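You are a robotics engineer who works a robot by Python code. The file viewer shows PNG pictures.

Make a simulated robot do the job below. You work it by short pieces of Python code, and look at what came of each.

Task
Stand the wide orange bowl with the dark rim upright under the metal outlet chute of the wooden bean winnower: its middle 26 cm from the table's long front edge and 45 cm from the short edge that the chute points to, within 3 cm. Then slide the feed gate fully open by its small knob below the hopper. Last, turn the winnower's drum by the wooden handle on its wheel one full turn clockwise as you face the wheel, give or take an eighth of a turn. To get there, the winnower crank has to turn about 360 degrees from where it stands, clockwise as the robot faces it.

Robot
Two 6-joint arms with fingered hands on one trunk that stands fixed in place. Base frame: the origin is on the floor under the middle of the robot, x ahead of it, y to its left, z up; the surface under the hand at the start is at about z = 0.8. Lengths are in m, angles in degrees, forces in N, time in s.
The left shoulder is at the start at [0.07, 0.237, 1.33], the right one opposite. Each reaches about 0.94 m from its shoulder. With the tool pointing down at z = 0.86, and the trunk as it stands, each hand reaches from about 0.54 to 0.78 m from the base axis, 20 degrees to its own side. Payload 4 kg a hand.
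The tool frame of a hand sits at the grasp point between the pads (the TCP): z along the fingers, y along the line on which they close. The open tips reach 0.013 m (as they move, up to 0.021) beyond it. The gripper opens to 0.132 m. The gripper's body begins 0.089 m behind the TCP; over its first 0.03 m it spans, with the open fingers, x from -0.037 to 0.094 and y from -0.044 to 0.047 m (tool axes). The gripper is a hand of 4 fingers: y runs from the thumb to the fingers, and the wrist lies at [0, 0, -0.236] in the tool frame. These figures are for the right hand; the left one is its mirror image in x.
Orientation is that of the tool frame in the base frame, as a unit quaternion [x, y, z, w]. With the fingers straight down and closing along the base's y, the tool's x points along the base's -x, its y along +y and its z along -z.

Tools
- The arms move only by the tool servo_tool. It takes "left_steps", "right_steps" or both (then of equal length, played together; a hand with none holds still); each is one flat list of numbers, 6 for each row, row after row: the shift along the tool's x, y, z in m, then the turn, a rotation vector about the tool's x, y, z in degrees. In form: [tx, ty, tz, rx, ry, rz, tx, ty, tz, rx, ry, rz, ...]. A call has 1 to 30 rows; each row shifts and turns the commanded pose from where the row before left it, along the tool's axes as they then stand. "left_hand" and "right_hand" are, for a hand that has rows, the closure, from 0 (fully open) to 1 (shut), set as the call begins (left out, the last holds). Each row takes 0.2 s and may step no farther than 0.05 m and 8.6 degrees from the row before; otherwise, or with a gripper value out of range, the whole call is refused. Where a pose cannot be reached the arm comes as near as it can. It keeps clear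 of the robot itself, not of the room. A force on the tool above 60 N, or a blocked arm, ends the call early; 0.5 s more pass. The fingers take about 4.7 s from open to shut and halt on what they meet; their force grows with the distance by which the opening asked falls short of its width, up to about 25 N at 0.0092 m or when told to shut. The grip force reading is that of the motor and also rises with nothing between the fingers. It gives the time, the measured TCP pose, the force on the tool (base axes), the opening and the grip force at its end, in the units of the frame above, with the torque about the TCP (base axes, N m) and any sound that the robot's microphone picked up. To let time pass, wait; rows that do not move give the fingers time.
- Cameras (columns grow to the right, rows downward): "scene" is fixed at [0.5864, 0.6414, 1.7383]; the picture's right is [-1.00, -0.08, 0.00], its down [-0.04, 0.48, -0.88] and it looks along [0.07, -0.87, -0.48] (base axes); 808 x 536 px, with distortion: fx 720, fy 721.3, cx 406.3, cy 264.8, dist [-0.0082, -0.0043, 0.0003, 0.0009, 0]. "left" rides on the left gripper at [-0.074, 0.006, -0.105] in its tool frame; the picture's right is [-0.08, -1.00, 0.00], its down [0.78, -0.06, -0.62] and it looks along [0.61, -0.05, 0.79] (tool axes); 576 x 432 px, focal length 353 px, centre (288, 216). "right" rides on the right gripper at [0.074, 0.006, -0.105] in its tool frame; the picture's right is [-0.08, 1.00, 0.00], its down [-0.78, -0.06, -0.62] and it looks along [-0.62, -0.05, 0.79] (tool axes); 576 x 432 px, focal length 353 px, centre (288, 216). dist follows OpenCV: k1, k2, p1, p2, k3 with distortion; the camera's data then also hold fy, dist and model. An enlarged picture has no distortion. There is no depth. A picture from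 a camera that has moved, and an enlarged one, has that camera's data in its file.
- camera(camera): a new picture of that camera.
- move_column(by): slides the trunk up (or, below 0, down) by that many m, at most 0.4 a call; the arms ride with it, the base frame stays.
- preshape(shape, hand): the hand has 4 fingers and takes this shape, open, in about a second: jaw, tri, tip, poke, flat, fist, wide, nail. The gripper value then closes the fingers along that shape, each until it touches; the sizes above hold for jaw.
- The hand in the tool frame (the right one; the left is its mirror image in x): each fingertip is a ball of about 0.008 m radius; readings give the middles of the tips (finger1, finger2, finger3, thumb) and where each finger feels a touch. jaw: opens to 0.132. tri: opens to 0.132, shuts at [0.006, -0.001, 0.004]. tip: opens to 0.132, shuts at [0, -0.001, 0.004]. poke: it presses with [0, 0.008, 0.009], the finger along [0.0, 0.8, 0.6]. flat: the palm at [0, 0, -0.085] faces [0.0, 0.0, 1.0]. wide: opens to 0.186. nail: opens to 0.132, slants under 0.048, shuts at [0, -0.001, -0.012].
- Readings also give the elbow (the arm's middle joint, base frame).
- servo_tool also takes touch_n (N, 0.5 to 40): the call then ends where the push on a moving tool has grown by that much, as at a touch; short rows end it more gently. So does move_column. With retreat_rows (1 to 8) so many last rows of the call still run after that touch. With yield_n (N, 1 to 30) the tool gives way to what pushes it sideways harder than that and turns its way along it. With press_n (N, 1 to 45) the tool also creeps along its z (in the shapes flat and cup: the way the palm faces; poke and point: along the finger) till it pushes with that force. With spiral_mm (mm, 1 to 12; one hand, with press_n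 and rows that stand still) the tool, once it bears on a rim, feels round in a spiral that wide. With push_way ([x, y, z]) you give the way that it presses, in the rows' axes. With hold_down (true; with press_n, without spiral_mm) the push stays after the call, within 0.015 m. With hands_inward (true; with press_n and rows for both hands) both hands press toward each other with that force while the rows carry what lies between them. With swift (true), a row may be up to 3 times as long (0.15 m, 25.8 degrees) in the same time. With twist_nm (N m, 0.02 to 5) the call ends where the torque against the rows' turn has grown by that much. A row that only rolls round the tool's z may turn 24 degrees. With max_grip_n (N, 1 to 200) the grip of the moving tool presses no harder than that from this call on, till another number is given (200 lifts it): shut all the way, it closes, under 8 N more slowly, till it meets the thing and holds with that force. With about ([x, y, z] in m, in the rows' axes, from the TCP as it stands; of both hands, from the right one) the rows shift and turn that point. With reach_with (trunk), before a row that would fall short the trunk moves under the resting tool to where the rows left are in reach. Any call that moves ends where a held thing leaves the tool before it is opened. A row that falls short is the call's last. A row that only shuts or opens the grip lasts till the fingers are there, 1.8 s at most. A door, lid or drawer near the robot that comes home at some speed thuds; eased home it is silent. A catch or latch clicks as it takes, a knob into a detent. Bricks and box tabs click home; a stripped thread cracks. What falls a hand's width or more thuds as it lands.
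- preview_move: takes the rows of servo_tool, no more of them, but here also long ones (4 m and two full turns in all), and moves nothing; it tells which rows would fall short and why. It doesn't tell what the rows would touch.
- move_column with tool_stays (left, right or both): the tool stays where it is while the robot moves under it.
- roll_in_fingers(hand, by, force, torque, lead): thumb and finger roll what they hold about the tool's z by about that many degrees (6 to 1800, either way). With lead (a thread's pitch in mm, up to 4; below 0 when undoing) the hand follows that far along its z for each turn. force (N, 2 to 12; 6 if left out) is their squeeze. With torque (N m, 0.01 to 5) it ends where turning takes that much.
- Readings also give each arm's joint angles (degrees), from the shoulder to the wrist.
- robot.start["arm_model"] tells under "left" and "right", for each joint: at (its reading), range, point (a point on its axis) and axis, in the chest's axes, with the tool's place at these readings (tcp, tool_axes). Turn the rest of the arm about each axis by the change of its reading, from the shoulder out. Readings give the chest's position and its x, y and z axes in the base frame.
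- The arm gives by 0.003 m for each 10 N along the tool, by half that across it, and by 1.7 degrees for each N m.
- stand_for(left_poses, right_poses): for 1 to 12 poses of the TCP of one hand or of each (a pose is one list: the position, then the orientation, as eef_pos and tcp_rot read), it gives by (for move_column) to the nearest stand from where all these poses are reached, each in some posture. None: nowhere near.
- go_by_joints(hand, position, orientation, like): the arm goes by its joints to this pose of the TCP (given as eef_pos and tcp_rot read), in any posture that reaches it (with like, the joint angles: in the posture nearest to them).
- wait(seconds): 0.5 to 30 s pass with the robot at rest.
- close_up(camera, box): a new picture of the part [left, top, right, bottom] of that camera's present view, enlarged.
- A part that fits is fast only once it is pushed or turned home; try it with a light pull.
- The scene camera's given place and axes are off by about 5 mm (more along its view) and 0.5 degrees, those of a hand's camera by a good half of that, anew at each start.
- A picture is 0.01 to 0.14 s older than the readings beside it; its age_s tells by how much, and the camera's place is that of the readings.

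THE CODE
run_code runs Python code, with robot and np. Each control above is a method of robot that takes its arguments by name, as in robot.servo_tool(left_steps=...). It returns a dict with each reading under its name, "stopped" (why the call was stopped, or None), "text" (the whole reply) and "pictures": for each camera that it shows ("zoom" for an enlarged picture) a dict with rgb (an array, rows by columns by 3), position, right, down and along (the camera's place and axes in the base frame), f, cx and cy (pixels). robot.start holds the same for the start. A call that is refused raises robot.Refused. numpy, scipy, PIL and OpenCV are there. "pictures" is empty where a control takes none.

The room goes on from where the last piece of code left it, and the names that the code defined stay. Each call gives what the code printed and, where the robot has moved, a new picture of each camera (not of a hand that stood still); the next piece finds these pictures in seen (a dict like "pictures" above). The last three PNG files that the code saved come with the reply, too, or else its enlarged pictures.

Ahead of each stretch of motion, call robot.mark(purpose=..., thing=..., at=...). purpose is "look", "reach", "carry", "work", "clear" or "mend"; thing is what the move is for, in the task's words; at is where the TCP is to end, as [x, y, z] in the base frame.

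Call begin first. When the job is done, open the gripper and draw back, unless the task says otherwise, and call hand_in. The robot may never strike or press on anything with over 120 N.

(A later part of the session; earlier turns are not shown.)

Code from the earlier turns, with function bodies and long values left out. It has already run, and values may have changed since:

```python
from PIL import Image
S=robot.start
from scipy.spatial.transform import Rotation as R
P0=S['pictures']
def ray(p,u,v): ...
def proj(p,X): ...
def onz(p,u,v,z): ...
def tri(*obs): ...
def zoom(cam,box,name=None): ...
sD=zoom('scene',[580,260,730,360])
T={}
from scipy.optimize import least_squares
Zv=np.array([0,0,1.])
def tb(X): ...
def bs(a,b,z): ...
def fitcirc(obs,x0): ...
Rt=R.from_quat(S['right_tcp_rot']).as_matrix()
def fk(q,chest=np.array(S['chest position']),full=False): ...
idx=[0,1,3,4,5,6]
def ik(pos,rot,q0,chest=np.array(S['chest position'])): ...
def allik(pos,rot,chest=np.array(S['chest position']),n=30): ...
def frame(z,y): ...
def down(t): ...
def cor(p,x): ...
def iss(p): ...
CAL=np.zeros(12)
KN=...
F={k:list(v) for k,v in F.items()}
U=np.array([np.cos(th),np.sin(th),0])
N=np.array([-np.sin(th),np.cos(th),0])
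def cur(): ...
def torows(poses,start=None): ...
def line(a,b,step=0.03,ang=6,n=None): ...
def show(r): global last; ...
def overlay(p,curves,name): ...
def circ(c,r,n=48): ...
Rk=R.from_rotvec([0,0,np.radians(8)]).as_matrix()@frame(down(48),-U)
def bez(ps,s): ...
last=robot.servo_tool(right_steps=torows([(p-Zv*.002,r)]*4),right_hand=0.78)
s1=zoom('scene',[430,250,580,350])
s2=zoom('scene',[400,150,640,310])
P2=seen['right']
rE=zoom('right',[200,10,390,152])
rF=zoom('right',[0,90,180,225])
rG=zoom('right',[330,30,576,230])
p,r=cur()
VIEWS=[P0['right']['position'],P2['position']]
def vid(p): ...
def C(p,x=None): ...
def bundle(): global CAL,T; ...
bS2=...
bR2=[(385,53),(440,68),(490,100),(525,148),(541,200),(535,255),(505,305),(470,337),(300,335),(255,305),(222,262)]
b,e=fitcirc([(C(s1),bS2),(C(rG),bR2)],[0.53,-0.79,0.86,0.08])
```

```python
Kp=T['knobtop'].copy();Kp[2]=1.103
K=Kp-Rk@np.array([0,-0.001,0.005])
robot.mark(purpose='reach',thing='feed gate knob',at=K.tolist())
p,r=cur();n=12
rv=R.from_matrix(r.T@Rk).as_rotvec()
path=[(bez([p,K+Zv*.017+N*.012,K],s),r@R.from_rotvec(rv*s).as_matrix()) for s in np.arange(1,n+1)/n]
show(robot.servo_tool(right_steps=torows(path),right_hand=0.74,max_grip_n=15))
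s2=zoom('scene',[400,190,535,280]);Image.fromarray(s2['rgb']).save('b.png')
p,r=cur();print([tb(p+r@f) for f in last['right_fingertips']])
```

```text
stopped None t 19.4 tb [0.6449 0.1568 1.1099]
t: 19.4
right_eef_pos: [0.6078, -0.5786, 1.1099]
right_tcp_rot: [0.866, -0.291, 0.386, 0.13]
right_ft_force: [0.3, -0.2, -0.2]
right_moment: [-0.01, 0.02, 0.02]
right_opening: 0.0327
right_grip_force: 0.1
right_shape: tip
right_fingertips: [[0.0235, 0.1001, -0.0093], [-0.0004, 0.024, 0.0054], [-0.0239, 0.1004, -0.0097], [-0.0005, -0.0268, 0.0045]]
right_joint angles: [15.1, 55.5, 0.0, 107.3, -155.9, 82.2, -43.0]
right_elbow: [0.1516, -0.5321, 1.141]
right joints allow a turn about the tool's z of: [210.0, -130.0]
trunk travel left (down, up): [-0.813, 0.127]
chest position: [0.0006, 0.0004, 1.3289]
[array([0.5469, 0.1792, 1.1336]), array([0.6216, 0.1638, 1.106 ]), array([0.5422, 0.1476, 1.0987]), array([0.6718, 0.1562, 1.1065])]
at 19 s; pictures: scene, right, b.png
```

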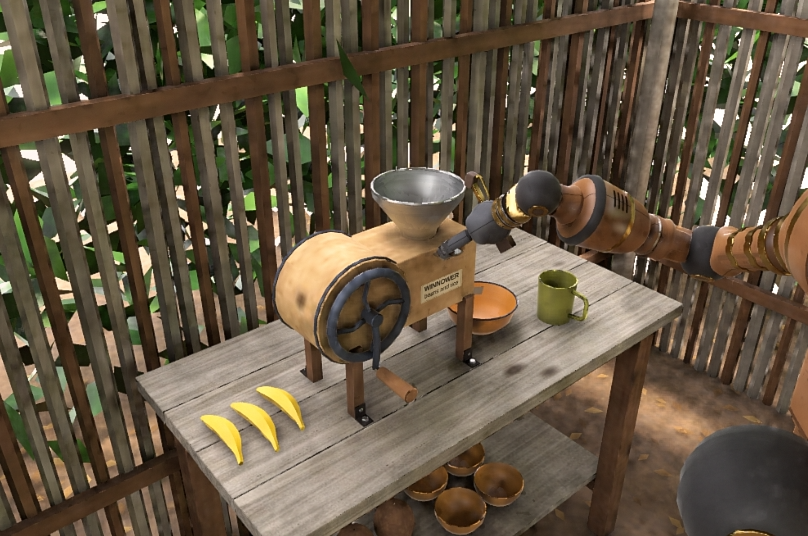

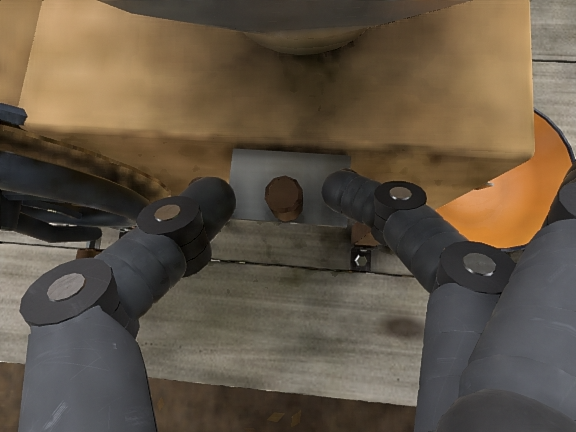

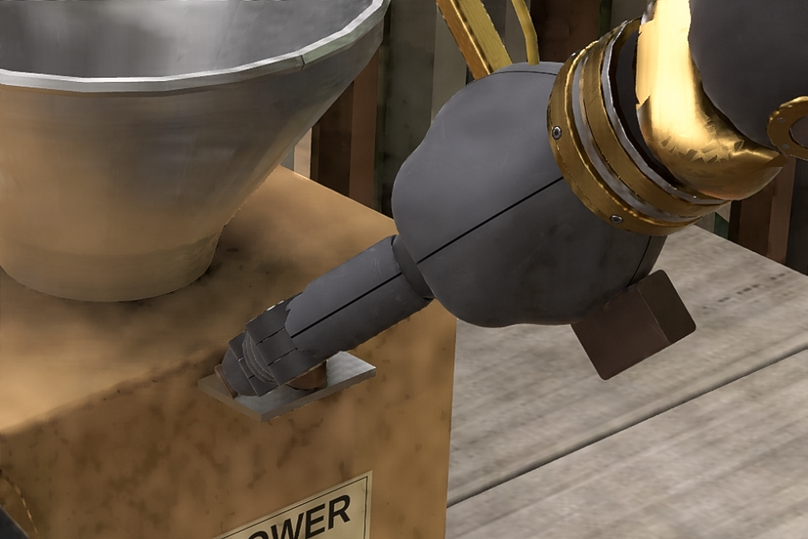

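```python
p,r=cur()
t=p-Zv*.004-U*.001-N*.0007
show(robot.servo_tool(right_steps=torows([(t,r)]*5),right_hand=1.0,max_grip_n=18))
s2=zoom('scene',[400,190,535,280]);Image.fromarray(s2['rgb']).save('b.png')
p,r=cur();print([tb(p+r@f) for f in last['right_fingertips']])
```

```text
stopped None t 20.9 tb [0.6432 0.1572 1.105 ]
t: 20.9
right_eef_pos: [0.6069, -0.58, 1.105]
right_tcp_rot: [0.866, -0.291, 0.386, 0.13]
right_ft_force: [1.2, -0.1, 0.1]
right_mean force: [0.48, 0.09, 0.2]
right_moment: [-0.02, 0.01, 0.04]
right_opening: 0.0084
right_grip_force: 17.9
right_shape: tip
right_fingertips: [[0.0226, 0.097, -0.0088], [0.0005, 0.0108, 0.0044], [-0.0228, 0.0978, -0.0094], [0.0001, -0.014, 0.0037]]
right_touch: [-, [-0.0005, 0.0066, 0.0036], -, [0.0001, -0.0063, 0.0042]]
right_joint angles: [14.6, 55.5, 0.0, 107.1, -155.9, 81.5, -42.8]
right_elbow: [0.152, -0.5313, 1.1424]
right joints allow a turn about the tool's z of: [210.0, -130.0]
trunk travel left (down, up): [-0.813, 0.127]
chest position: [0.001, 0.0004, 1.3289]
[array([0.5483, 0.1789, 1.1277]), array([0.633 , 0.1622, 1.1024]), array([0.5433, 0.1485, 1.0944]), array([0.6575, 0.1581, 1.1026])]
at 21 s; pictures: scene, right, b.png
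```

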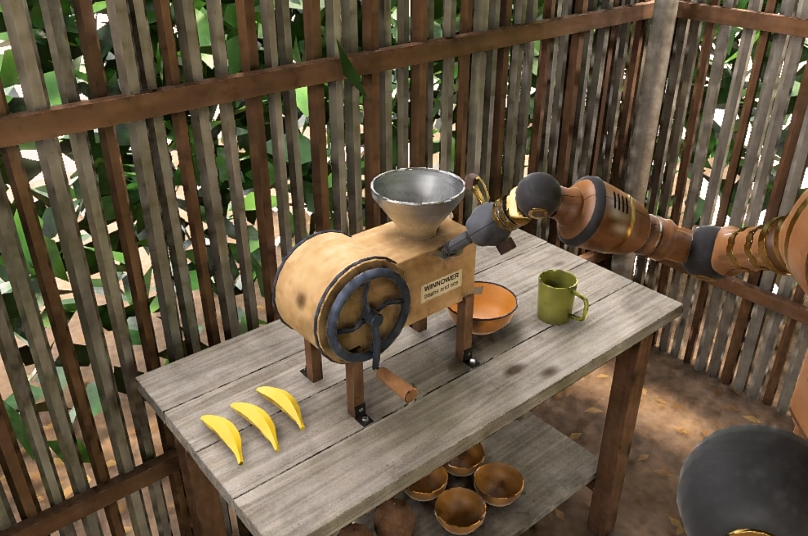

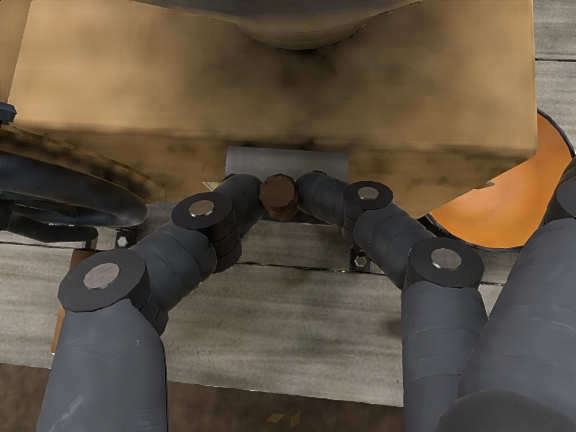

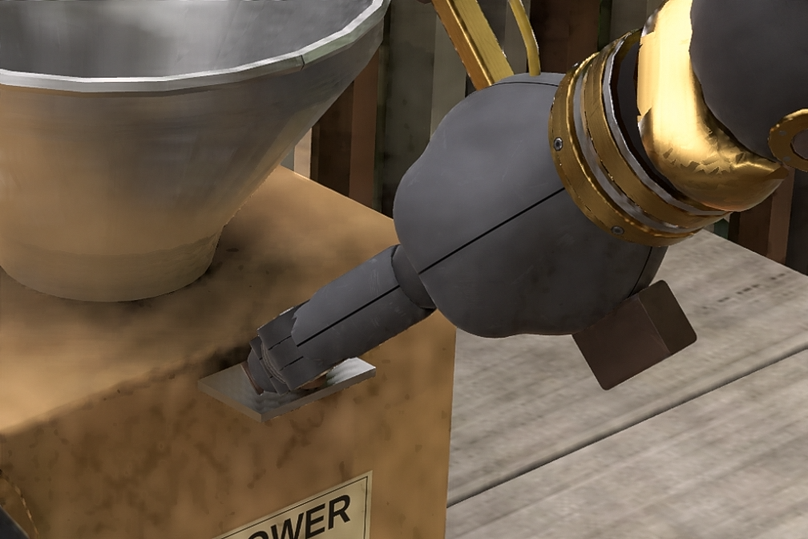

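```python
p,r=cur();pk0=p.copy()
robot.mark(purpose='work',thing='feed gate',at=(p+N*.06).tolist())
show(robot.servo_tool(right_steps=torows(line((p,r),(p+N*.08,r),n=20)),touch_n=7))
s2=zoom('scene',[400,190,535,280]);Image.fromarray(s2['rgb']).save('b.png')
p,r=cur();print((p-pk0)@N,[tb(p+r@f) for f in last['right_fingertips']])
```

```text
stopped stopped in row 5 (right hand): the force on the tool changed by as much as was asked; the commanded pose now lies on the row's line, as far along as the tool got t 22.4 tb [0.6442 0.1452 1.1053]
t: 22.4
right_eef_pos: [0.5991, -0.5709, 1.1053]
right_tcp_rot: [0.866, -0.29, 0.387, 0.13]
right_ft_force: [2.6, 0.8, 1.0]
right_moment: [-0.01, 0.0, 0.04]
right_opening: 0.0085
right_grip_force: 17.9
right_shape: tip
right_fingertips: [[0.0228, 0.0807, 0.0034], [0.0005, 0.0108, 0.0044], [-0.0231, 0.0803, 0.0032], [-0.0005, -0.0137, 0.0033]]
right_touch: [-, [-0.002, 0.0063, 0.0034], -, [0.0012, -0.007, 0.0048]]
right_joint angles: [12.7, 56.9, 0.0, 109.6, -155.4, 82.1, -40.4]
right_elbow: [0.1452, -0.5375, 1.144]
right joints allow a turn about the tool's z of: [210.0, -130.0]
trunk travel left (down, up): [-0.812, 0.128]
chest position: [0.0011, -0.0002, 1.3295]
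stopped in row 5 (right hand): the force on the tool changed by as much as was asked; the commanded pose now lies on the row's line, as far along as the tool got
0.011950104602052671 [array([0.5667, 0.174 , 1.1201]), array([0.634 , 0.1503, 1.1027]), array([0.5628, 0.1434, 1.086 ]), array([0.658 , 0.1454, 1.1027])]
at 22 s; pictures: scene, right, b.png
```

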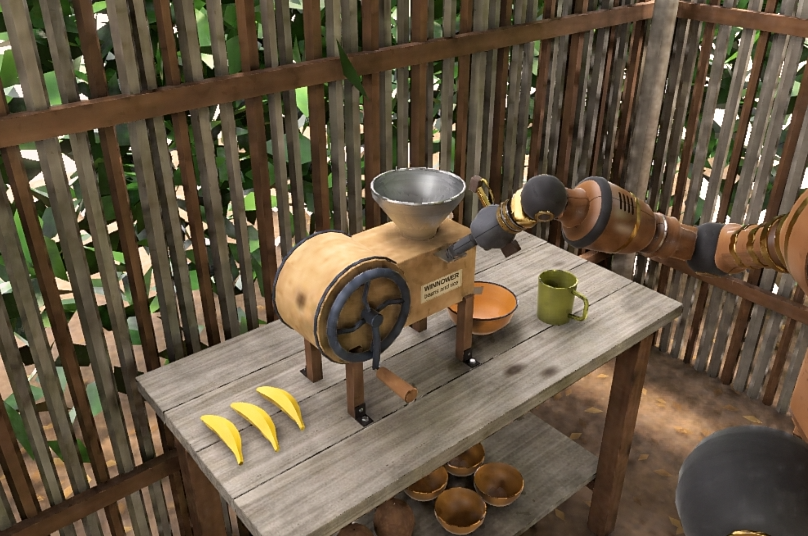

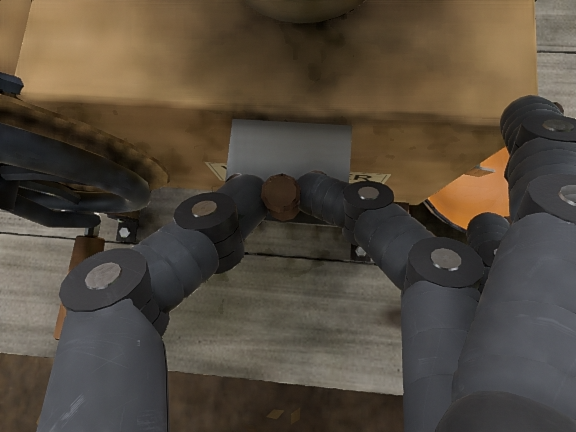

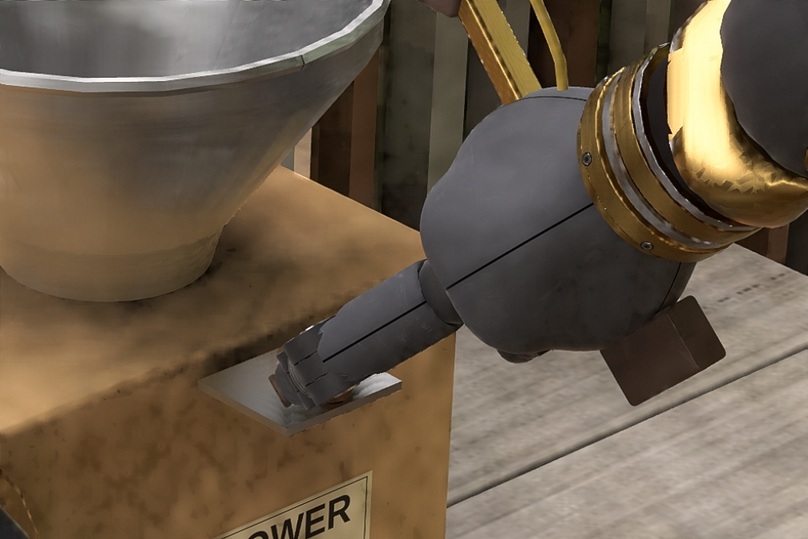

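```python
p,r=cur()
show(robot.servo_tool(right_steps=torows(line((p,r),(p+N*.066,r),n=22)),touch_n=10))
s2=zoom('scene',[400,190,535,280]);Image.fromarray(s2['rgb']).save('b.png')
p,r=cur();print((p-pk0)@N,[tb(p+r@f) for f in last['right_fingertips']],np.array(last['right_ft_force'])@np.array([U,N,Zv]).T)
```

```text
stopped stopped in row 4 (right hand): the force on the tool changed by as much as was asked; the commanded pose now lies on the row's line, as far along as the tool got t 23.6 tb [0.6415 0.1432 1.1059]
t: 23.6
right_eef_pos: [0.5958, -0.5713, 1.1059]
right_tcp_rot: [0.866, -0.291, 0.386, 0.13]
right_ft_force: [0.3, 2.2, -0.2]
right_moment: [0.06, -0.01, -0.01]
right_opening: 0.0079
right_grip_force: 17.8
right_shape: tip
right_fingertips: [[0.0228, 0.0807, 0.0034], [0.0005, 0.0108, 0.0044], [-0.0231, 0.0803, 0.0032], [-0.0003, -0.013, 0.0041]]
right_touch: [-, [0.0011, 0.0053, 0.006], -, [0.0016, -0.0072, 0.0031]]
right_joint angles: [12.4, 57.2, 0.0, 110.0, -155.3, 82.2, -40.0]
right_elbow: [0.1417, -0.5365, 1.1463]
right joints allow a turn about the tool's z of: [210.0, -130.0]
trunk travel left (down, up): [-0.812, 0.128]
chest position: [0.0008, -0.0002, 1.3294]
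stopped in row 4 (right hand): the force on the tool changed by as much as was asked; the commanded pose now lies on the row's line, as far along as the tool got
0.01400071426749359 [array([0.564 , 0.1718, 1.1206]), array([0.6313, 0.1482, 1.1033]), array([0.5602, 0.1412, 1.0866]), array([0.6548, 0.1442, 1.1029])] [ 1.7678  1.3435 -0.2   ]
at 24 s; pictures: scene, b.png
```

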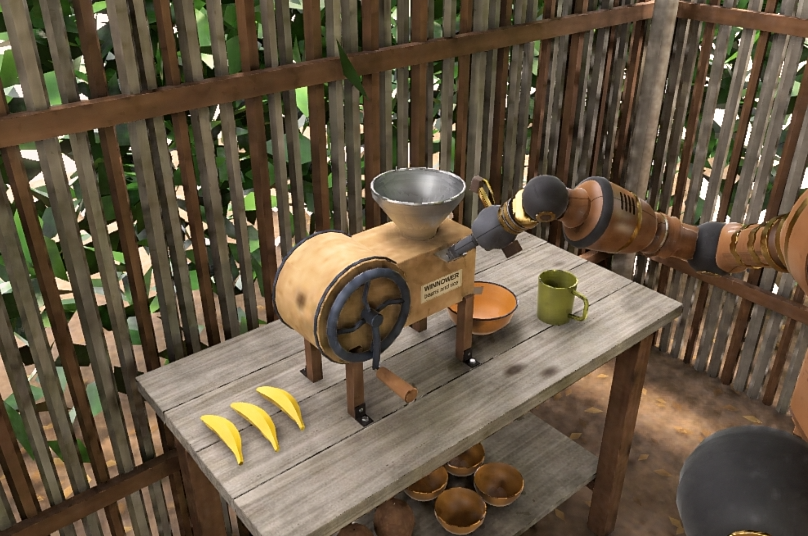

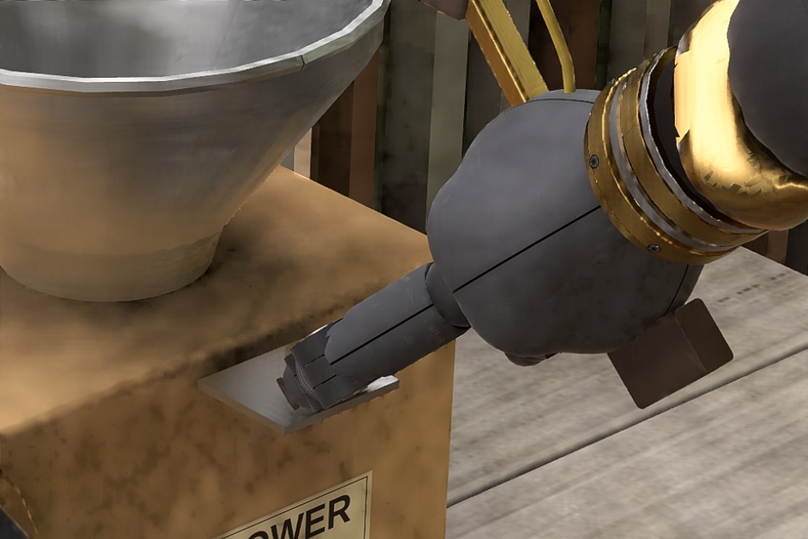

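```python
P3=robot.camera(camera='right')['pictures']['right'];Image.fromarray(P3['rgb']).save('a.png')
rH=zoom('right',[200,100,380,235]);Image.fromarray(rH['rgb']).save('b.png')
s3=zoom('scene',[350,160,620,340]);Image.fromarray(s3['rgb']).save('c.png')
print(tb(onz(C(s2),284,427,1.09)),tb(onz(C(s2),399,378,1.09)),tb(onz(C(s2),287,430,1.09)),tb(onz(C(s2),261,415,1.09)))
```

```text
[0.6691 0.1428 1.09  ] [0.6182 0.1435 1.09  ] [0.6697 0.1408 1.09  ] [0.6693 0.1533 1.09  ]
at 24 s; pictures: a.png, b.png, c.png
```

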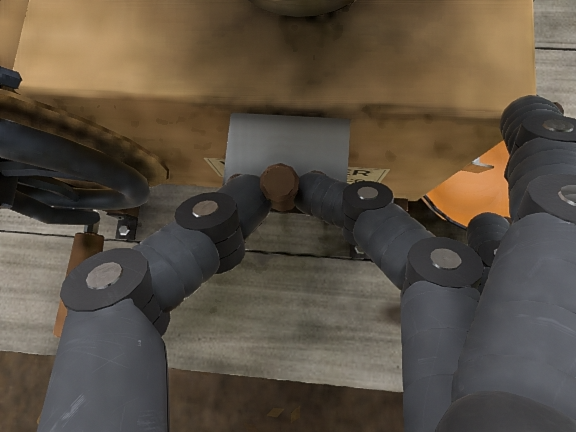

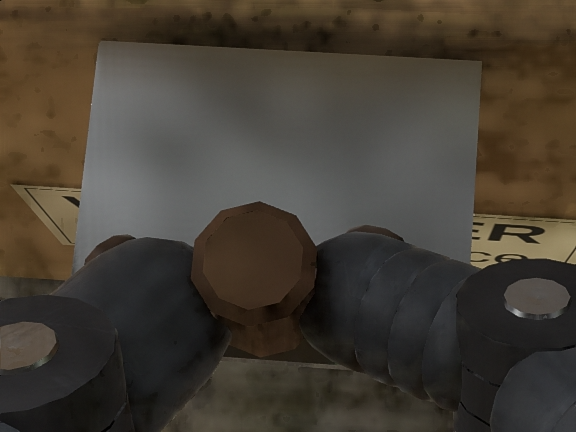

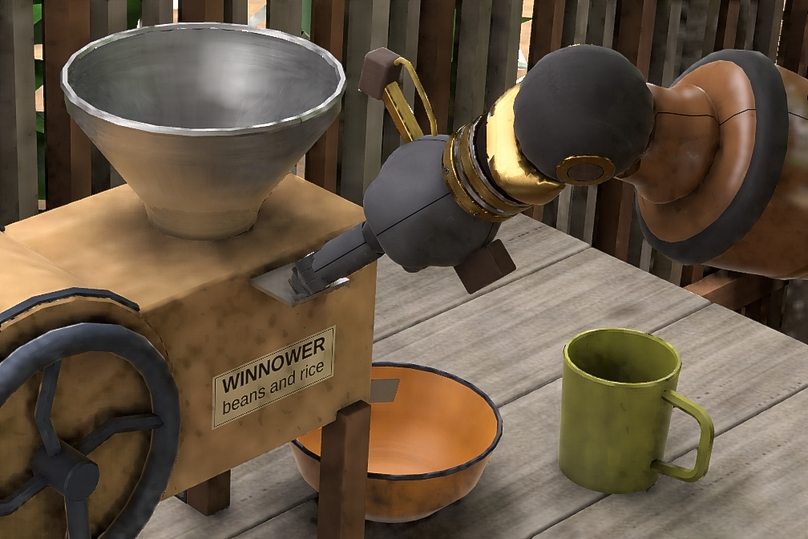

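```python
p,r=cur()
robot.mark(purpose='work',thing='feed gate',at=(p+N*.008).tolist())
show(robot.servo_tool(right_steps=torows(line((p,r),(p+N*.008+U*.001,r),n=5))+[0.]*18,right_hand=1.0,max_grip_n=25))
s2=zoom('scene',[400,190,535,280]);Image.fromarray(s2['rgb']).save('b.png')
rH=zoom('right',[200,100,380,235]);Image.fromarray(rH['rgb']).save('a.png')
p,r=cur();print((p-pk0)@N,[tb(p+r@f) for f in last['right_fingertips']],np.array(last.get('right_mean force',last['right_ft_force']))@np.array([U,N,Zv]).T)
```

```text
stopped stopped in row 6 (right hand): the held thing left the tool; the commanded pose is now the measured one t 24.9 tb [0.6436 0.1356 1.1058]
t: 24.9
right_eef_pos: [0.5919, -0.5645, 1.1058]
right_tcp_rot: [0.866, -0.29, 0.386, 0.129]
right_ft_force: [-0.3, -0.3, 0.1]
right_moment: [-0.02, -0.02, -0.02]
right_opening: 0.0014
right_grip_force: 0.0
right_shape: tip
right_fingertips: [[0.0227, 0.0886, -0.0011], [0.0003, 0.0063, 0.0045], [-0.0234, 0.0872, -0.0017], [-0.0001, -0.0088, 0.0022]]
right_joint angles: [11.4, 57.8, 0.0, 111.6, -155.3, 82.7, -38.7]
right_elbow: [0.1384, -0.5383, 1.1468]
right joints allow a turn about the tool's z of: [210.0, -130.0]
trunk travel left (down, up): [-0.812, 0.128]
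chest position: [0.0008, -0.0014, 1.3282]
stopped in row 6 (right hand): the held thing left the tool; the commanded pose is now the measured one
0.02156675682618968 [array([0.5578, 0.1621, 1.1234]), array([0.6379, 0.14  , 1.103 ]), array([0.5549, 0.131 , 1.0895]), array([0.6525, 0.1359, 1.1043])] [-0.4243 -0.      0.1   ]
at 25 s; pictures: scene, right, b.png, a.png
```

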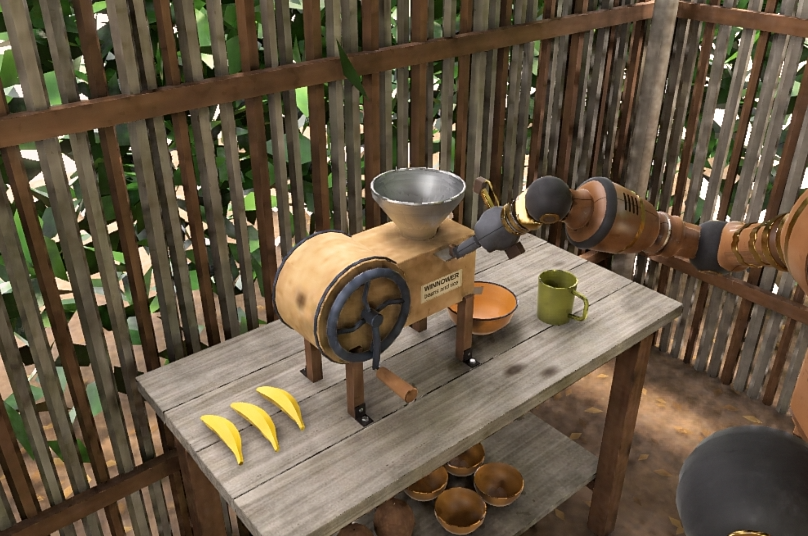

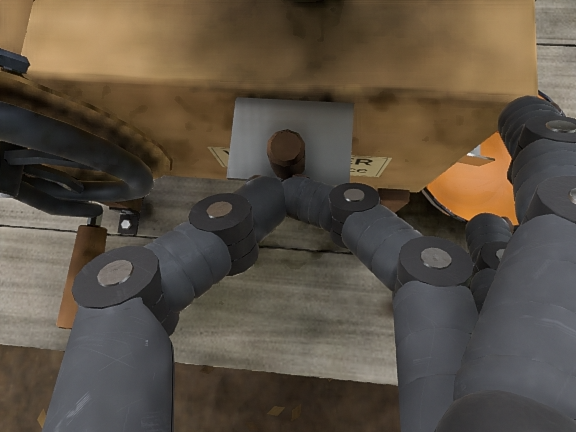

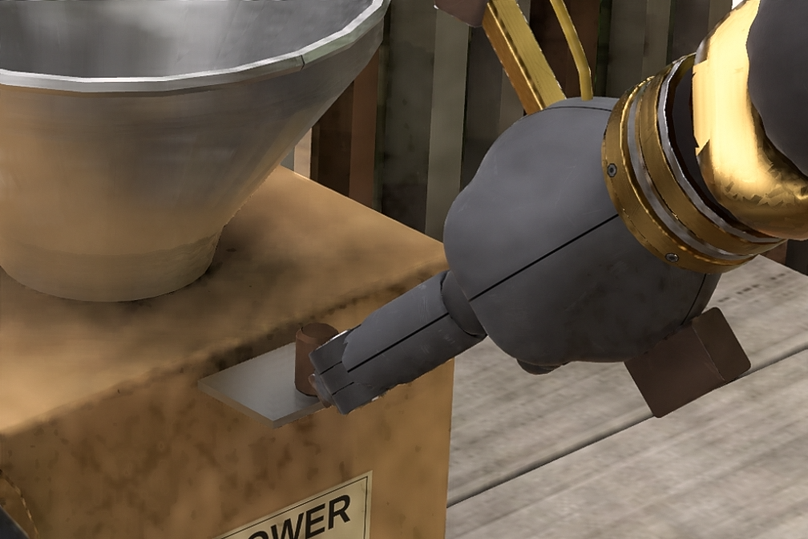

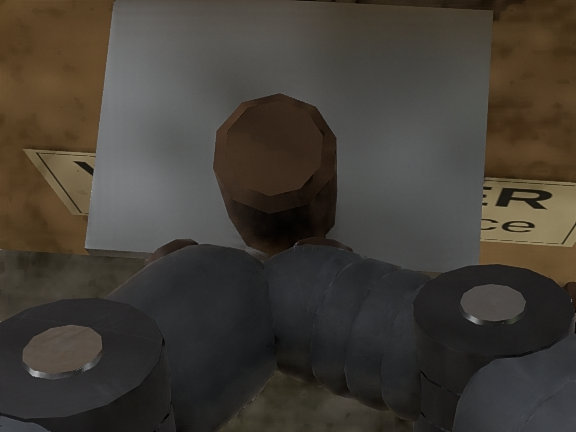

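```python
gb=tb(onz(C(s2),275,421,1.09));print(gb)
kb=tb(onz(C(rH),275,146,1.1106));print(kb)
p,r=cur()
mid=(p+r@last['right_fingertips'][1]+p+r@last['right_fingertips'][3])/2;print(tb(mid))
want=bs(0.6440,0.1614-(0.1533-gb[1])+0.0035,1.1025)
t=p+want-mid
robot.mark(purpose='mend',thing='feed gate knob',at=t.tolist())
last=robot.servo_tool(right_steps=[0.]*18+torows(line((p,r),(t,r),n=4)),right_hand=0.8)
p,r=cur();print(last['stopped'],[tb(p+r@f) for f in last['right_fingertips']],last['right_ft_force'])
rH=zoom('right',[200,100,380,235]);Image.fromarray(rH['rgb']).save('a.png')
```

```text
[0.6686 0.1476 1.09  ]
[0.6431 0.155  1.1106]
[0.6452 0.138  1.1036]
None [array([0.5421, 0.1778, 1.1306]), array([0.6228, 0.164 , 1.1024]), array([0.5378, 0.1473, 1.0959]), array([0.6659, 0.1559, 1.1029])] [-0.6, -0.4, 0.8]
at 27 s; pictures: scene, right, a.png
```

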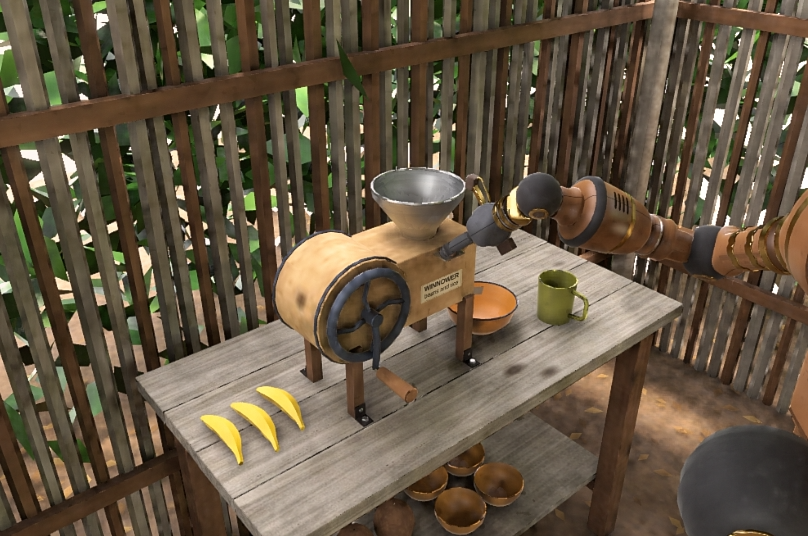

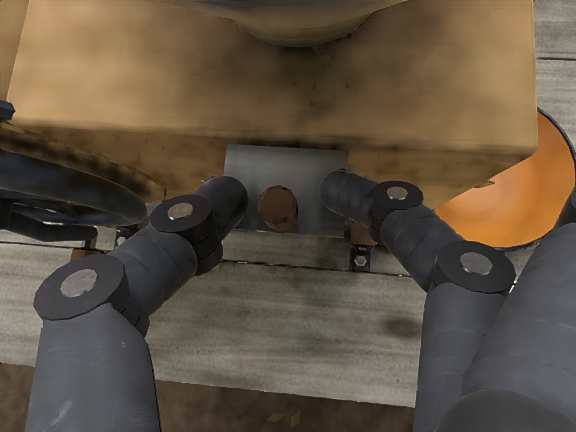

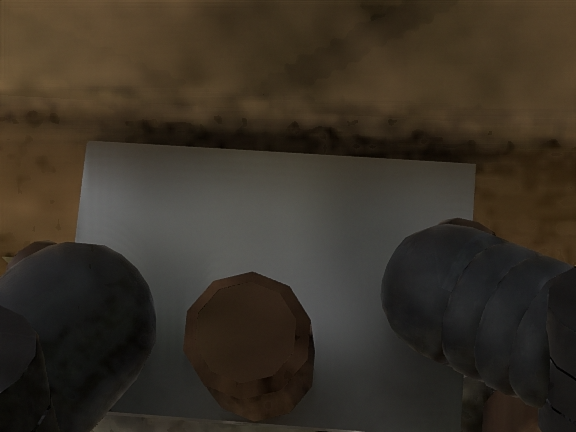

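```python
p,r=cur()
last=robot.servo_tool(right_steps=torows([(p+U*.0015,r)]*4),right_hand=1.0,max_grip_n=20)
print(last['stopped'],last['right_opening'],last['right_grip_force'],last.get('right_touch'),last['right_ft_force'])
s2=zoom('scene',[400,190,535,280]);Image.fromarray(s2['rgb']).save('c.png')
if not last['stopped']:
    p,r=cur()
    robot.mark(purpose='work',thing='feed gate',at=(p+N*.012).tolist())
    show(robot.servo_tool(right_steps=torows(line((p,r),(p+N*.05,r),n=25)),touch_n=13))
s2=zoom('scene',[400,190,535,280]);Image.fromarray(s2['rgb']).save('b.png')
rH=zoom('right',[200,100,380,235]);Image.fromarray(rH['rgb']).save('a.png')
p,r=cur();print((p-pk0)@N,[tb(p+r@f) for f in last['right_fingertips']],np.array(last.get('right_mean force',last['right_ft_force']))@np.array([U,N,Zv]).T)
```

```text
None 0.0075 20.0 [None, [-0.0013, 0.0062, 0.0035], None, [-0.0042, -0.0109, 0.0071]] [0.9, 0.0, 1.5]
stopped stopped in row 7 (right hand): the force on the tool changed by as much as was asked; the commanded pose now lies on the row's line, as far along as the tool got t 30.3 tb [0.6454 0.1586 1.1051]
t: 30.3
right_eef_pos: [0.6094, -0.5795, 1.1051]
right_tcp_rot: [0.865, -0.291, 0.388, 0.131]
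right_ft_force: [15.4, -7.8, 1.6]
right_moment: [0.03, 0.02, -0.03]
right_opening: 0.0002
right_grip_force: 20.1
right_shape: tip
right_fingertips: [[0.0226, 0.0854, -0.0003], [-0.0003, 0.001, 0.0027], [-0.0226, 0.0846, 0.0018], [0.0004, -0.0082, 0.0017]]
right_touch: [-, [-0.0033, 0.0024, -0.0025], -, [-0.003, -0.0063, -0.0031]]
right_joint angles: [14.3, 55.3, 0.0, 107.7, -156.7, 81.6, -42.4]
right_elbow: [0.1505, -0.5303, 1.1414]
right joints allow a turn about the tool's z of: [210.0, -130.0]
trunk travel left (down, up): [-0.812, 0.128]
chest position: [0.0035, -0.0016, 1.3301]
stopped in row 7 (right hand): the force on the tool changed by as much as was asked; the commanded pose now lies on the row's line, as far along as the tool got
-0.0014142135623731746 [array([0.5628, 0.1848, 1.1223]), array([0.6446, 0.1605, 1.1031]), array([0.5597, 0.1565, 1.0871]), array([0.6537, 0.159 , 1.1043])] [  5.374  -16.4049   1.6   ]
at 30 s; pictures: scene, right, c.png, b.png, a.png
```

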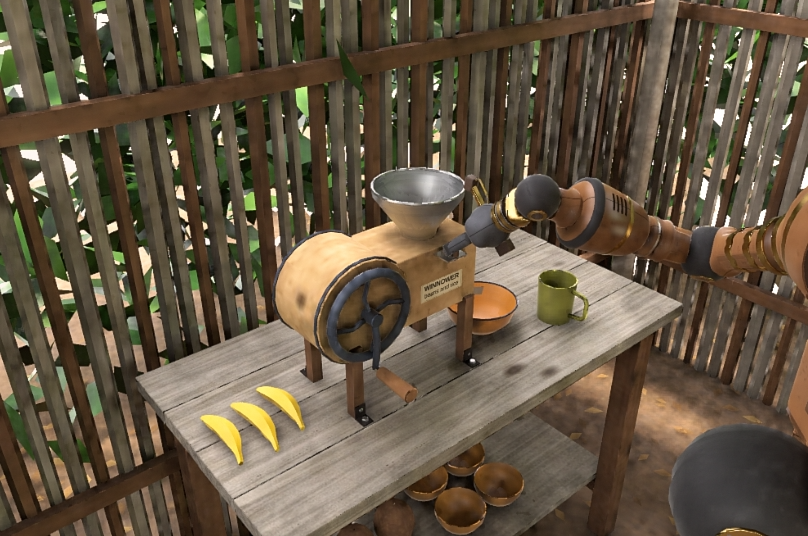

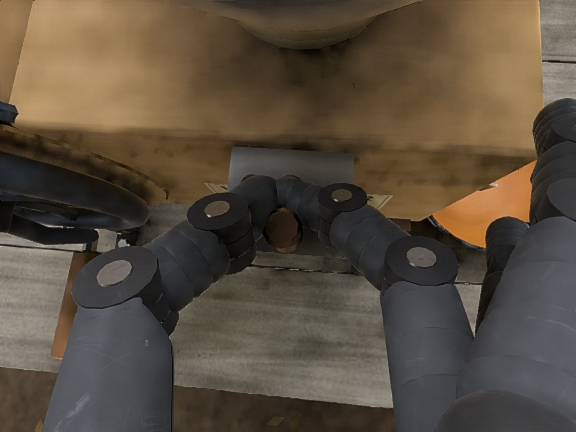

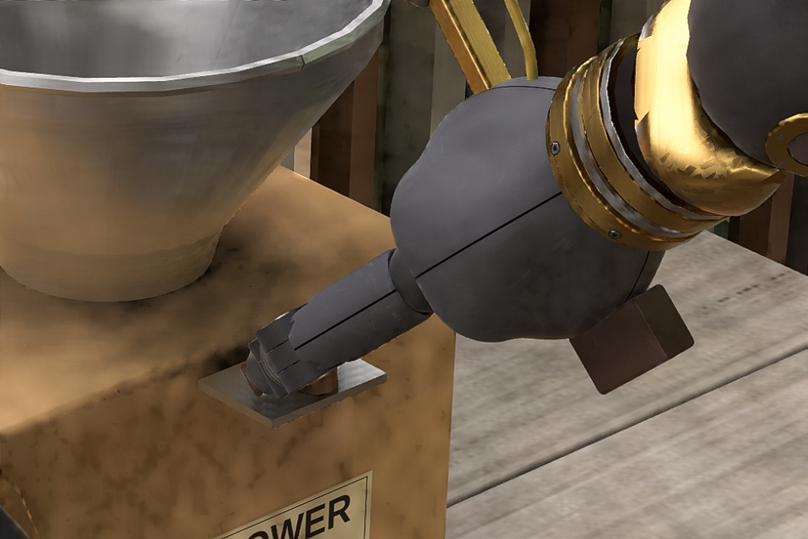

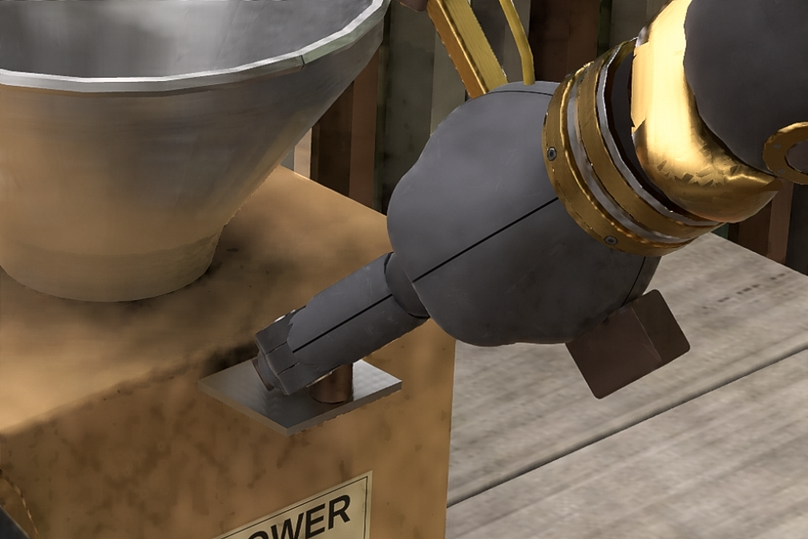

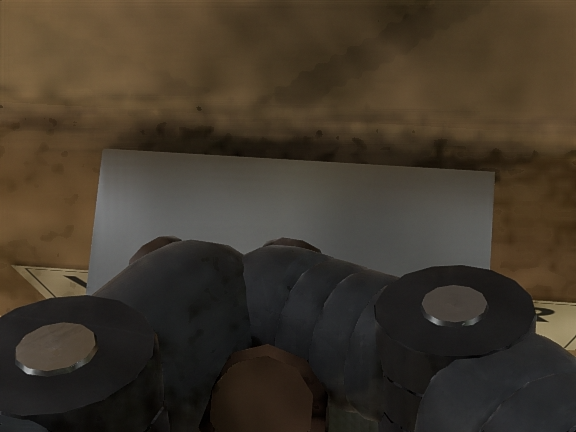

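```python
print('gate',tb(onz(C(s2),288,430,1.09)))
p,r=cur()
ret=p+N*0.075+Zv*0.01
qa,e=ik(ret,r,last['right_joint angles']);print(qa,e)
Rc=frame(-N,-Zv)
H0=bs(0.8346,0.09,0.9127)
preC=H0+N*0.085+Zv*0.01
qb,e=ik(preC,Rc,[16,0,0,66,-98,-46,-78]);print(qb,e)
for s in np.linspace(0,1,11):
    q=qa+(qb-qa)*s;pp,rr,pts=fk(q,full=True);print(q.round(0),tb(pp),'thumb',tb(pp+rr@[0,-.085,.01]),'fing',tb(pp+rr@[.03,.082,.01]),tb(pp+rr@[-.03,.082,.01]),'cam',tb(pp+rr@[.094,0,-.11]),'el',pts[3])
```

```text
gate [0.6695 0.1406 1.09  ]
[   6.0986   62.8311    0.      121.7256 -153.9802   86.71    -29.5733] 3.669446955968986e-14
[   4.6524   -8.695     0.       80.9852 -102.7337  -46.5179  -84.1423] 5.7897480995351045e-12
[   6.   63.    0.  122. -154.   87.  -30.] [0.6454 0.0836 1.1151] thumb [0.7306 0.0795 1.1084] fing [0.5678 0.1219 1.1309] [0.5624 0.0824 1.0861] cam [0.6428 0.0641 1.2584] el [ 0.118  -0.5557  1.17  ]
[   6.   56.    0.  118. -149.   73.  -35.] [0.7104 0.0754 1.0787] thumb [0.7932 0.0563 1.0886] fing [0.6397 0.1276 1.0773] [0.6351 0.0857 1.0346] cam [0.6789 0.0696 1.2198] el [ 0.1216 -0.5328  1.1317]
[   6.   49.    0.  114. -144.   60.  -40.] [0.7716 0.0626 1.0594] thumb [0.8469 0.0333 1.0874] fing [0.7108 0.1234 1.0413] [0.7095 0.0803 0.9997] cam [0.7105 0.0686 1.1904] el [ 0.1247 -0.5054  1.0965]
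[   6.   41.    0.  110. -139.   47.  -46.] [0.8235 0.0506 1.0549] thumb [0.8874 0.0162 1.1001] fing [0.7738 0.1157 1.0228] [0.7788 0.0717 0.9822] cam [0.734  0.0647 1.1678] el [ 0.1272 -0.4737  1.0649]
[   6.   34.    0.  105. -133.   33.  -51.] [0.8617 0.0437 1.0599] thumb [0.9122 0.0083 1.1192] fing [0.8225 0.1095 1.0167] [0.8364 0.0654 0.9785] cam [0.7478 0.0596 1.1477] el [ 0.1292 -0.4384  1.0375]
[   5.   27.    0.  101. -128.   20.  -57.] [0.8841 0.0434 1.0665] thumb [0.9208 0.0101 1.1363] fing [0.853  0.1075 1.015 ] [0.8776 0.0643 0.9814] cam [0.7521 0.0533 1.125 ] el [ 0.1306 -0.4     1.0146]
[   5.   20.    0.   97. -123.    7.  -62.] [0.8908 0.0483 1.0667] thumb [0.9153 0.0193 1.1434] fing [0.8645 0.1084 1.0083] [0.9003 0.0683 0.9817] cam [0.7491 0.0433 1.0957] el [ 0.1314 -0.359   0.9967]
[   5.   13.    0.   93. -118.   -7.  -68.] [0.8844 0.0537 1.0538] thumb [0.8991 0.0309 1.135 ] fing [0.8598 0.1073 0.9887] [0.9057 0.0731 0.9708] cam [0.7425 0.0258 1.0581] el [ 0.1317 -0.3161  0.9841]
[   5.    6.    0.   89. -113.  -20.  -73.] [0.8694 0.053  1.0243] thumb [0.877  0.0384 1.1082] fing [0.8439 0.0966 0.9523] [0.8976 0.0716 0.9431] cam [ 0.7365 -0.0032  1.0135] el [ 0.1314 -0.2719  0.9768]
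[   5.   -2.    0.   85. -108.  -33.  -79.] [0.8511 0.0389 0.9789] thumb [0.8541 0.0351 1.0643] fing [0.8234 0.068  0.9007] [0.8819 0.0549 0.8981] cam [ 0.735  -0.0465  0.9662] el [ 0.1307 -0.2272  0.9751]
[   5.   -9.    0.   81. -103.  -47.  -84.] [0.8346 0.005  0.9227] thumb [0.8346 0.015  1.0077] fing [0.8046 0.015  0.8407] [0.8646 0.015  0.8407] cam [ 0.7406 -0.105   0.9227] el [ 0.1295 -0.1827  0.9789]
at 30 s; pictures: none, as the robot has not moved
```

```python
HP=[np.array([x,y,z]) for x in (-.025,0,.025) for y,z in ((.074,.005),(.06,-.03),(.045,-.06))]+[np.array([0,y,z]) for y,z in ((-.076,.004),(-.06,-.03),(-.045,-.06))]+[np.array([.085,0,-.11]),np.array([-.06,0,-.11]),np.array([0,0,-.09])]
def segd(X,a,b):
    t=np.clip((X-a)@(b-a)/((b-a)@(b-a)),0,1);return np.linalg.norm(X-a-t*(b-a))
def clear(pp,rr):
    X=[pp+rr@h for h in HP]
    return min(segd(x,T['hend'],T['hbase'])-.024 for x in X),min(0.14-tb(x)[1]-.01 for x in X),min(x[2]-.81 for x in X)
for roll in (0,25):
  for a_,b_,z_,yaw in [(.78,.02,.92,5),(.76,.02,.92,8),(.80,0.0,.915,0),(.74,.03,.925,10)]:
    Rc=frame(-N,-Zv*np.cos(np.radians(roll))-U*np.sin(np.radians(roll)))
    rr=R.from_rotvec([0,0,np.radians(yaw)]).as_matrix()@Rc
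    qb,e=ik(bs(a_,b_,z_),rr,[16,0,0,66,-98,-46,-78])
    c=np.array([clear(*fk(qa+(qb-qa)*s)) for s in np.linspace(0,1,41)])
    print(roll,(a_,b_,z_,yaw),qb.round(0),round(e,4),c.min(0),c.argmin(0))
```

```text
0 (0.78, 0.02, 0.92, 5) [ -2.  -0.   0.  89. -94. -40. -85.] 0.0 [-0.0162  0.0151  0.036 ] [36  2 40]
0 (0.76, 0.02, 0.92, 8) [ -6.   3.   0.  93. -91. -37. -85.] 0.0 [-0.0148  0.0158  0.036 ] [35  1 40]
0 (0.8, 0.0, 0.915, 0) [   0.   -6.    0.   85. -101.  -46.  -84.] 0.0 [-0.0213  0.0137  0.031 ] [35  2 40]
0 (0.74, 0.03, 0.925, 10) [ -8.   8.   0.  95. -86. -36. -85.] 0.0 [-0.0017  0.0161  0.041 ] [35  1 40]
25 (0.78, 0.02, 0.92, 5) [  -2.   -0.    0.   89.  -94.  -40. -110.] 0.0 [-0.004   0.0141  0.0324] [35  2 40]
25 (0.76, 0.02, 0.92, 8) [  -6.    3.    0.   93.  -91.  -37. -110.] 0.0 [0.0038 0.0153 0.0324] [34  2 40]
25 (0.8, 0.0, 0.915, 0) [   0.   -6.    0.   85. -101.  -46. -109.] 0.0 [-0.0164  0.0123  0.0274] [35  3 40]
25 (0.74, 0.03, 0.925, 10) [  -8.    8.    0.   95.  -86.  -36. -110.] 0.0 [0.017  0.0156 0.0374] [33  1 40]
at 30 s; pictures: none, as the robot has not moved
```

```python
p,r=cur()
ret=p+N*0.085+Zv*0.008
robot.mark(purpose='clear',thing='feed gate knob',at=ret.tolist())
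last=robot.servo_tool(right_steps=[0.]*24,right_hand=0.72)
print(last['stopped'],last['right_opening'],last.get('right_touch'),last['right_ft_force'],tb(last['right_eef_pos']))
if not last['stopped'] and last['right_opening']>0.025:
    p,r=cur()
    last=robot.servo_tool(right_steps=torows([(p+(ret-p)*s,r) for s in (.12,.4,.75,1)]))
    print(last['stopped'])
    robot.mark(purpose='reach',thing='wooden crank handle',at=H0.tolist())
    show(robot.preshape(shape='jaw',hand='right'))
s2=zoom('scene',[400,190,535,280]);Image.fromarray(s2['rgb']).save('b.png')
```

```text
None 0.0372 None [1.1, -0.6, -0.6] [0.6446 0.1604 1.1048]
None
stopped None t 35.9 tb [0.645  0.0638 1.115 ]
t: 35.9
right_eef_pos: [0.5421, -0.5127, 1.115]
right_tcp_rot: [0.865, -0.291, 0.388, 0.13]
right_ft_force: [-0.6, -0.5, 0.0]
right_moment: [-0.01, 0.06, -0.05]
right_opening: 0.1307
right_grip_force: 0.0
right_shape: jaw
right_fingertips: [[0.0221, 0.0747, 0.0052], [-0.0001, 0.0714, 0.0064], [-0.023, 0.075, 0.0037], [0.0001, -0.0739, 0.0046]]
right_joint angles: [3.1, 66.2, 0.0, 125.5, -152.9, 87.1, -24.7]
right_elbow: [0.1041, -0.564, 1.1872]
trunk travel left (down, up): [-0.812, 0.128]
chest position: [0.0019, -0.0018, 1.3299]
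at 36 s; pictures: scene, right, b.png
```

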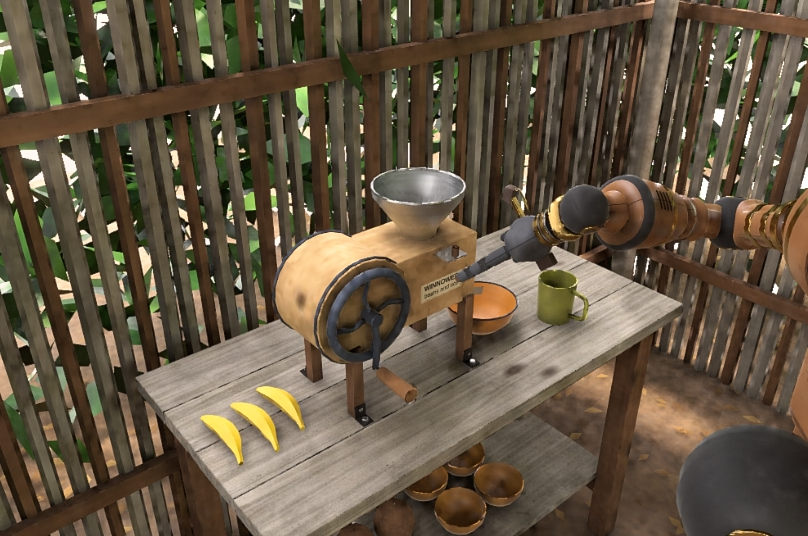

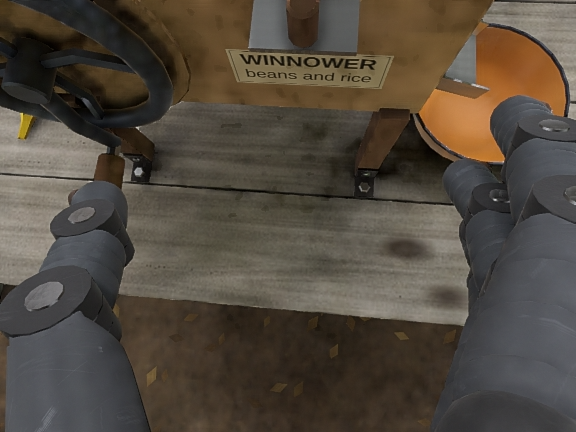

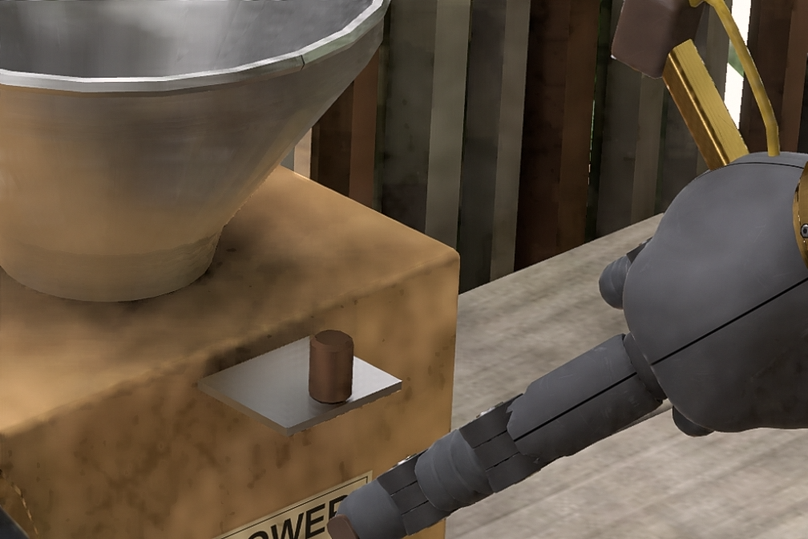

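```python
P4=seen['right']
qa=np.array(last['right_joint angles']);qa,e=ik(*cur(),qa)
roll=15
Rc=frame(-N,-Zv*np.cos(np.radians(roll))-U*np.sin(np.radians(roll)))
preC=H0+N*0.05
qb,e=ik(preC,Rc,[16,0,0,66,-98,-46,-78]);print(qa,qb,e)
ss=np.linspace(0,1,21)
ref=[bez([cur()[0],bs(.72,.05,1.03),bs(.80,.0,.915),preC],s) for s in ss]
def qs(x):
    c1=qa+(qb-qa)/3;c2=qa+2*(qb-qa)/3;c1[idx]+=x[:6];c2[idx]+=x[6:];return [bez([qa,c1,c2,qb],s) for s in ss]
s=least_squares(lambda x:np.r_[np.concatenate([fk(q)[0]-p for q,p in zip(qs(x),ref)]),x*0.0008],np.zeros(12))
Q=qs(s.x)
for q in Q: pp,rr,pts=fk(q,full=True);print(q.round(0),tb(pp),np.round(clear(pp,rr),3),pts[3])
path=[fk(q) for q in Q[1:]]
rows=np.array(torows(path)).reshape(-1,6);print(np.linalg.norm(rows[:,:3],axis=1),np.linalg.norm(rows[:,3:],axis=1))
print(robot.preview_move(right_steps=torows(path))['text'])
hubc=bs(0.8333,0.09,1.0245);v0=H0-hubc
def crank(a): return hubc+R.from_rotvec(-N*np.radians(a)).apply(v0)
print(tb(crank(90)))
print(robot.preview_move(right_steps=torows(path+[(crank(a),Rc) for a in range(0,361,40)]))['text'])
```

```text
[   3.4338   65.5261    0.      125.3941 -153.2051   87.3311  -25.2876] [   9.0433   -5.0444    0.       74.4801 -101.0903  -46.7036  -96.1829] 7.707279389970756e-14
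[   3.   66.    0.  125. -153.   87.  -25.] [0.645  0.0638 1.115 ] [0.205 0.036 0.283] [ 0.1096 -0.563   1.1831]
[   1.   69.    0.  125. -150.   80.  -29.] [0.6542 0.0656 1.1083] [0.193 0.026 0.279] [ 0.1025 -0.5722  1.2034]
[  -2.   72.    0.  123. -147.   73.  -32.] [0.6657 0.0643 1.0968] [0.178 0.02  0.268] [ 0.0974 -0.5769  1.2154]
[  -4.   72.    0.  122. -144.   67.  -36.] [0.6784 0.0609 1.0821] [0.163 0.017 0.252] [ 0.0933 -0.5785  1.2192]
[  -6.   72.    0.  120. -142.   60.  -39.] [0.6917 0.0561 1.0655] [0.148 0.017 0.233] [ 0.0891 -0.5775  1.2155]
[  -8.   70.    0.  119. -140.   54.  -43.] [0.7049 0.0506 1.0483] [0.134 0.019 0.211] [ 0.0842 -0.5742  1.2052]
[  -9.   68.    0.  117. -138.   47.  -47.] [0.7178 0.0451 1.0314] [0.123 0.022 0.189] [ 0.0785 -0.5681  1.1893]
[ -10.   64.    0.  115. -137.   41.  -50.] [0.73   0.0401 1.0154] [0.113 0.025 0.167] [ 0.0718 -0.5588  1.1689]
[ -11.   60.    0.  112. -135.   35.  -54.] [0.7415 0.0358 1.0007] [0.106 0.029 0.146] [ 0.0645 -0.5458  1.1452]
[ -12.   55.    0.  110. -134.   28.  -57.] [0.7521 0.0325 0.9873] [0.099 0.032 0.127] [ 0.0572 -0.5287  1.1194]
[ -12.   49.    0.  107. -132.   22.  -61.] [0.7617 0.0303 0.9754] [0.092 0.035 0.11 ] [ 0.0507 -0.5073  1.0929]
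[ -12.   43.    0.  104. -131.   16.  -64.] [0.7705 0.0292 0.9649] [0.078 0.038 0.095] [ 0.0457 -0.4816  1.0669]
[ -11.   37.    0.  101. -129.    9.  -68.] [0.7785 0.0289 0.9557] [0.067 0.041 0.081] [ 0.0432 -0.4522  1.0424]
[ -11.   31.    0.   98. -127.    3.  -71.] [0.7859 0.0294 0.9476] [0.059 0.044 0.07 ] [ 0.044  -0.4197  1.0206]
[  -9.   24.    0.   95. -125.   -4.  -75.] [0.793  0.0304 0.9406] [0.053 0.047 0.06 ] [ 0.0484 -0.3851  1.0023]
[  -7.   18.    0.   92. -122.  -10.  -78.] [0.7998 0.0317 0.9344] [0.049 0.051 0.052] [ 0.057  -0.3497  0.9881]
[  -5.   13.    0.   88. -119.  -17.  -82.] [0.8066 0.0332 0.929 ] [0.047 0.056 0.044] [ 0.0697 -0.3148  0.9782]
[  -2.    7.    0.   85. -116.  -24.  -86.] [0.8135 0.0348 0.9241] [0.048 0.062 0.038] [ 0.0863 -0.2818  0.9729]
[   1.    2.    0.   82. -112.  -31.  -89.] [0.8206 0.0363 0.9197] [0.049 0.069 0.033] [ 0.1066 -0.2518  0.9719]
[   5.   -2.    0.   78. -107.  -39.  -93.] [0.8277 0.038  0.9158] [0.049 0.077 0.028] [ 0.1301 -0.226   0.975 ]
[   9.   -5.    0.   74. -101.  -47.  -96.] [0.8346 0.04   0.9127] [0.047 0.085 0.025] [ 0.1565 -0.2054  0.9818]
[0.0115 0.0163 0.0198 0.0217 0.0223 0.0219 0.0208 0.0192 0.0173 0.0155
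 0.0137 0.0122 0.011  0.01   0.0093 0.0089 0.0086 0.0085 0.0083 0.0078] [7.3051 6.4535 5.7982 5.3699 5.1816 5.2194 5.4431 5.7998 6.238  6.7145
 7.1953 7.6545 8.0725 8.4348 8.7318 8.9594 9.1199 9.2242 9.2936 9.3612]
every row is in reach
right fingertips at the last pose, as now bent (base frame): [[0.632, -0.394, 0.844], [0.649, -0.378, 0.842], [0.662, -0.362, 0.832], [0.674, -0.35, 0.981]]
[0.9451 0.09   1.0258]
every row is in reach
right fingertips at the last pose, as now bent (base frame): [[0.667, -0.429, 0.843], [0.684, -0.413, 0.841], [0.698, -0.397, 0.832], [0.71, -0.386, 0.98]]
at 36 s; pictures: scene
```

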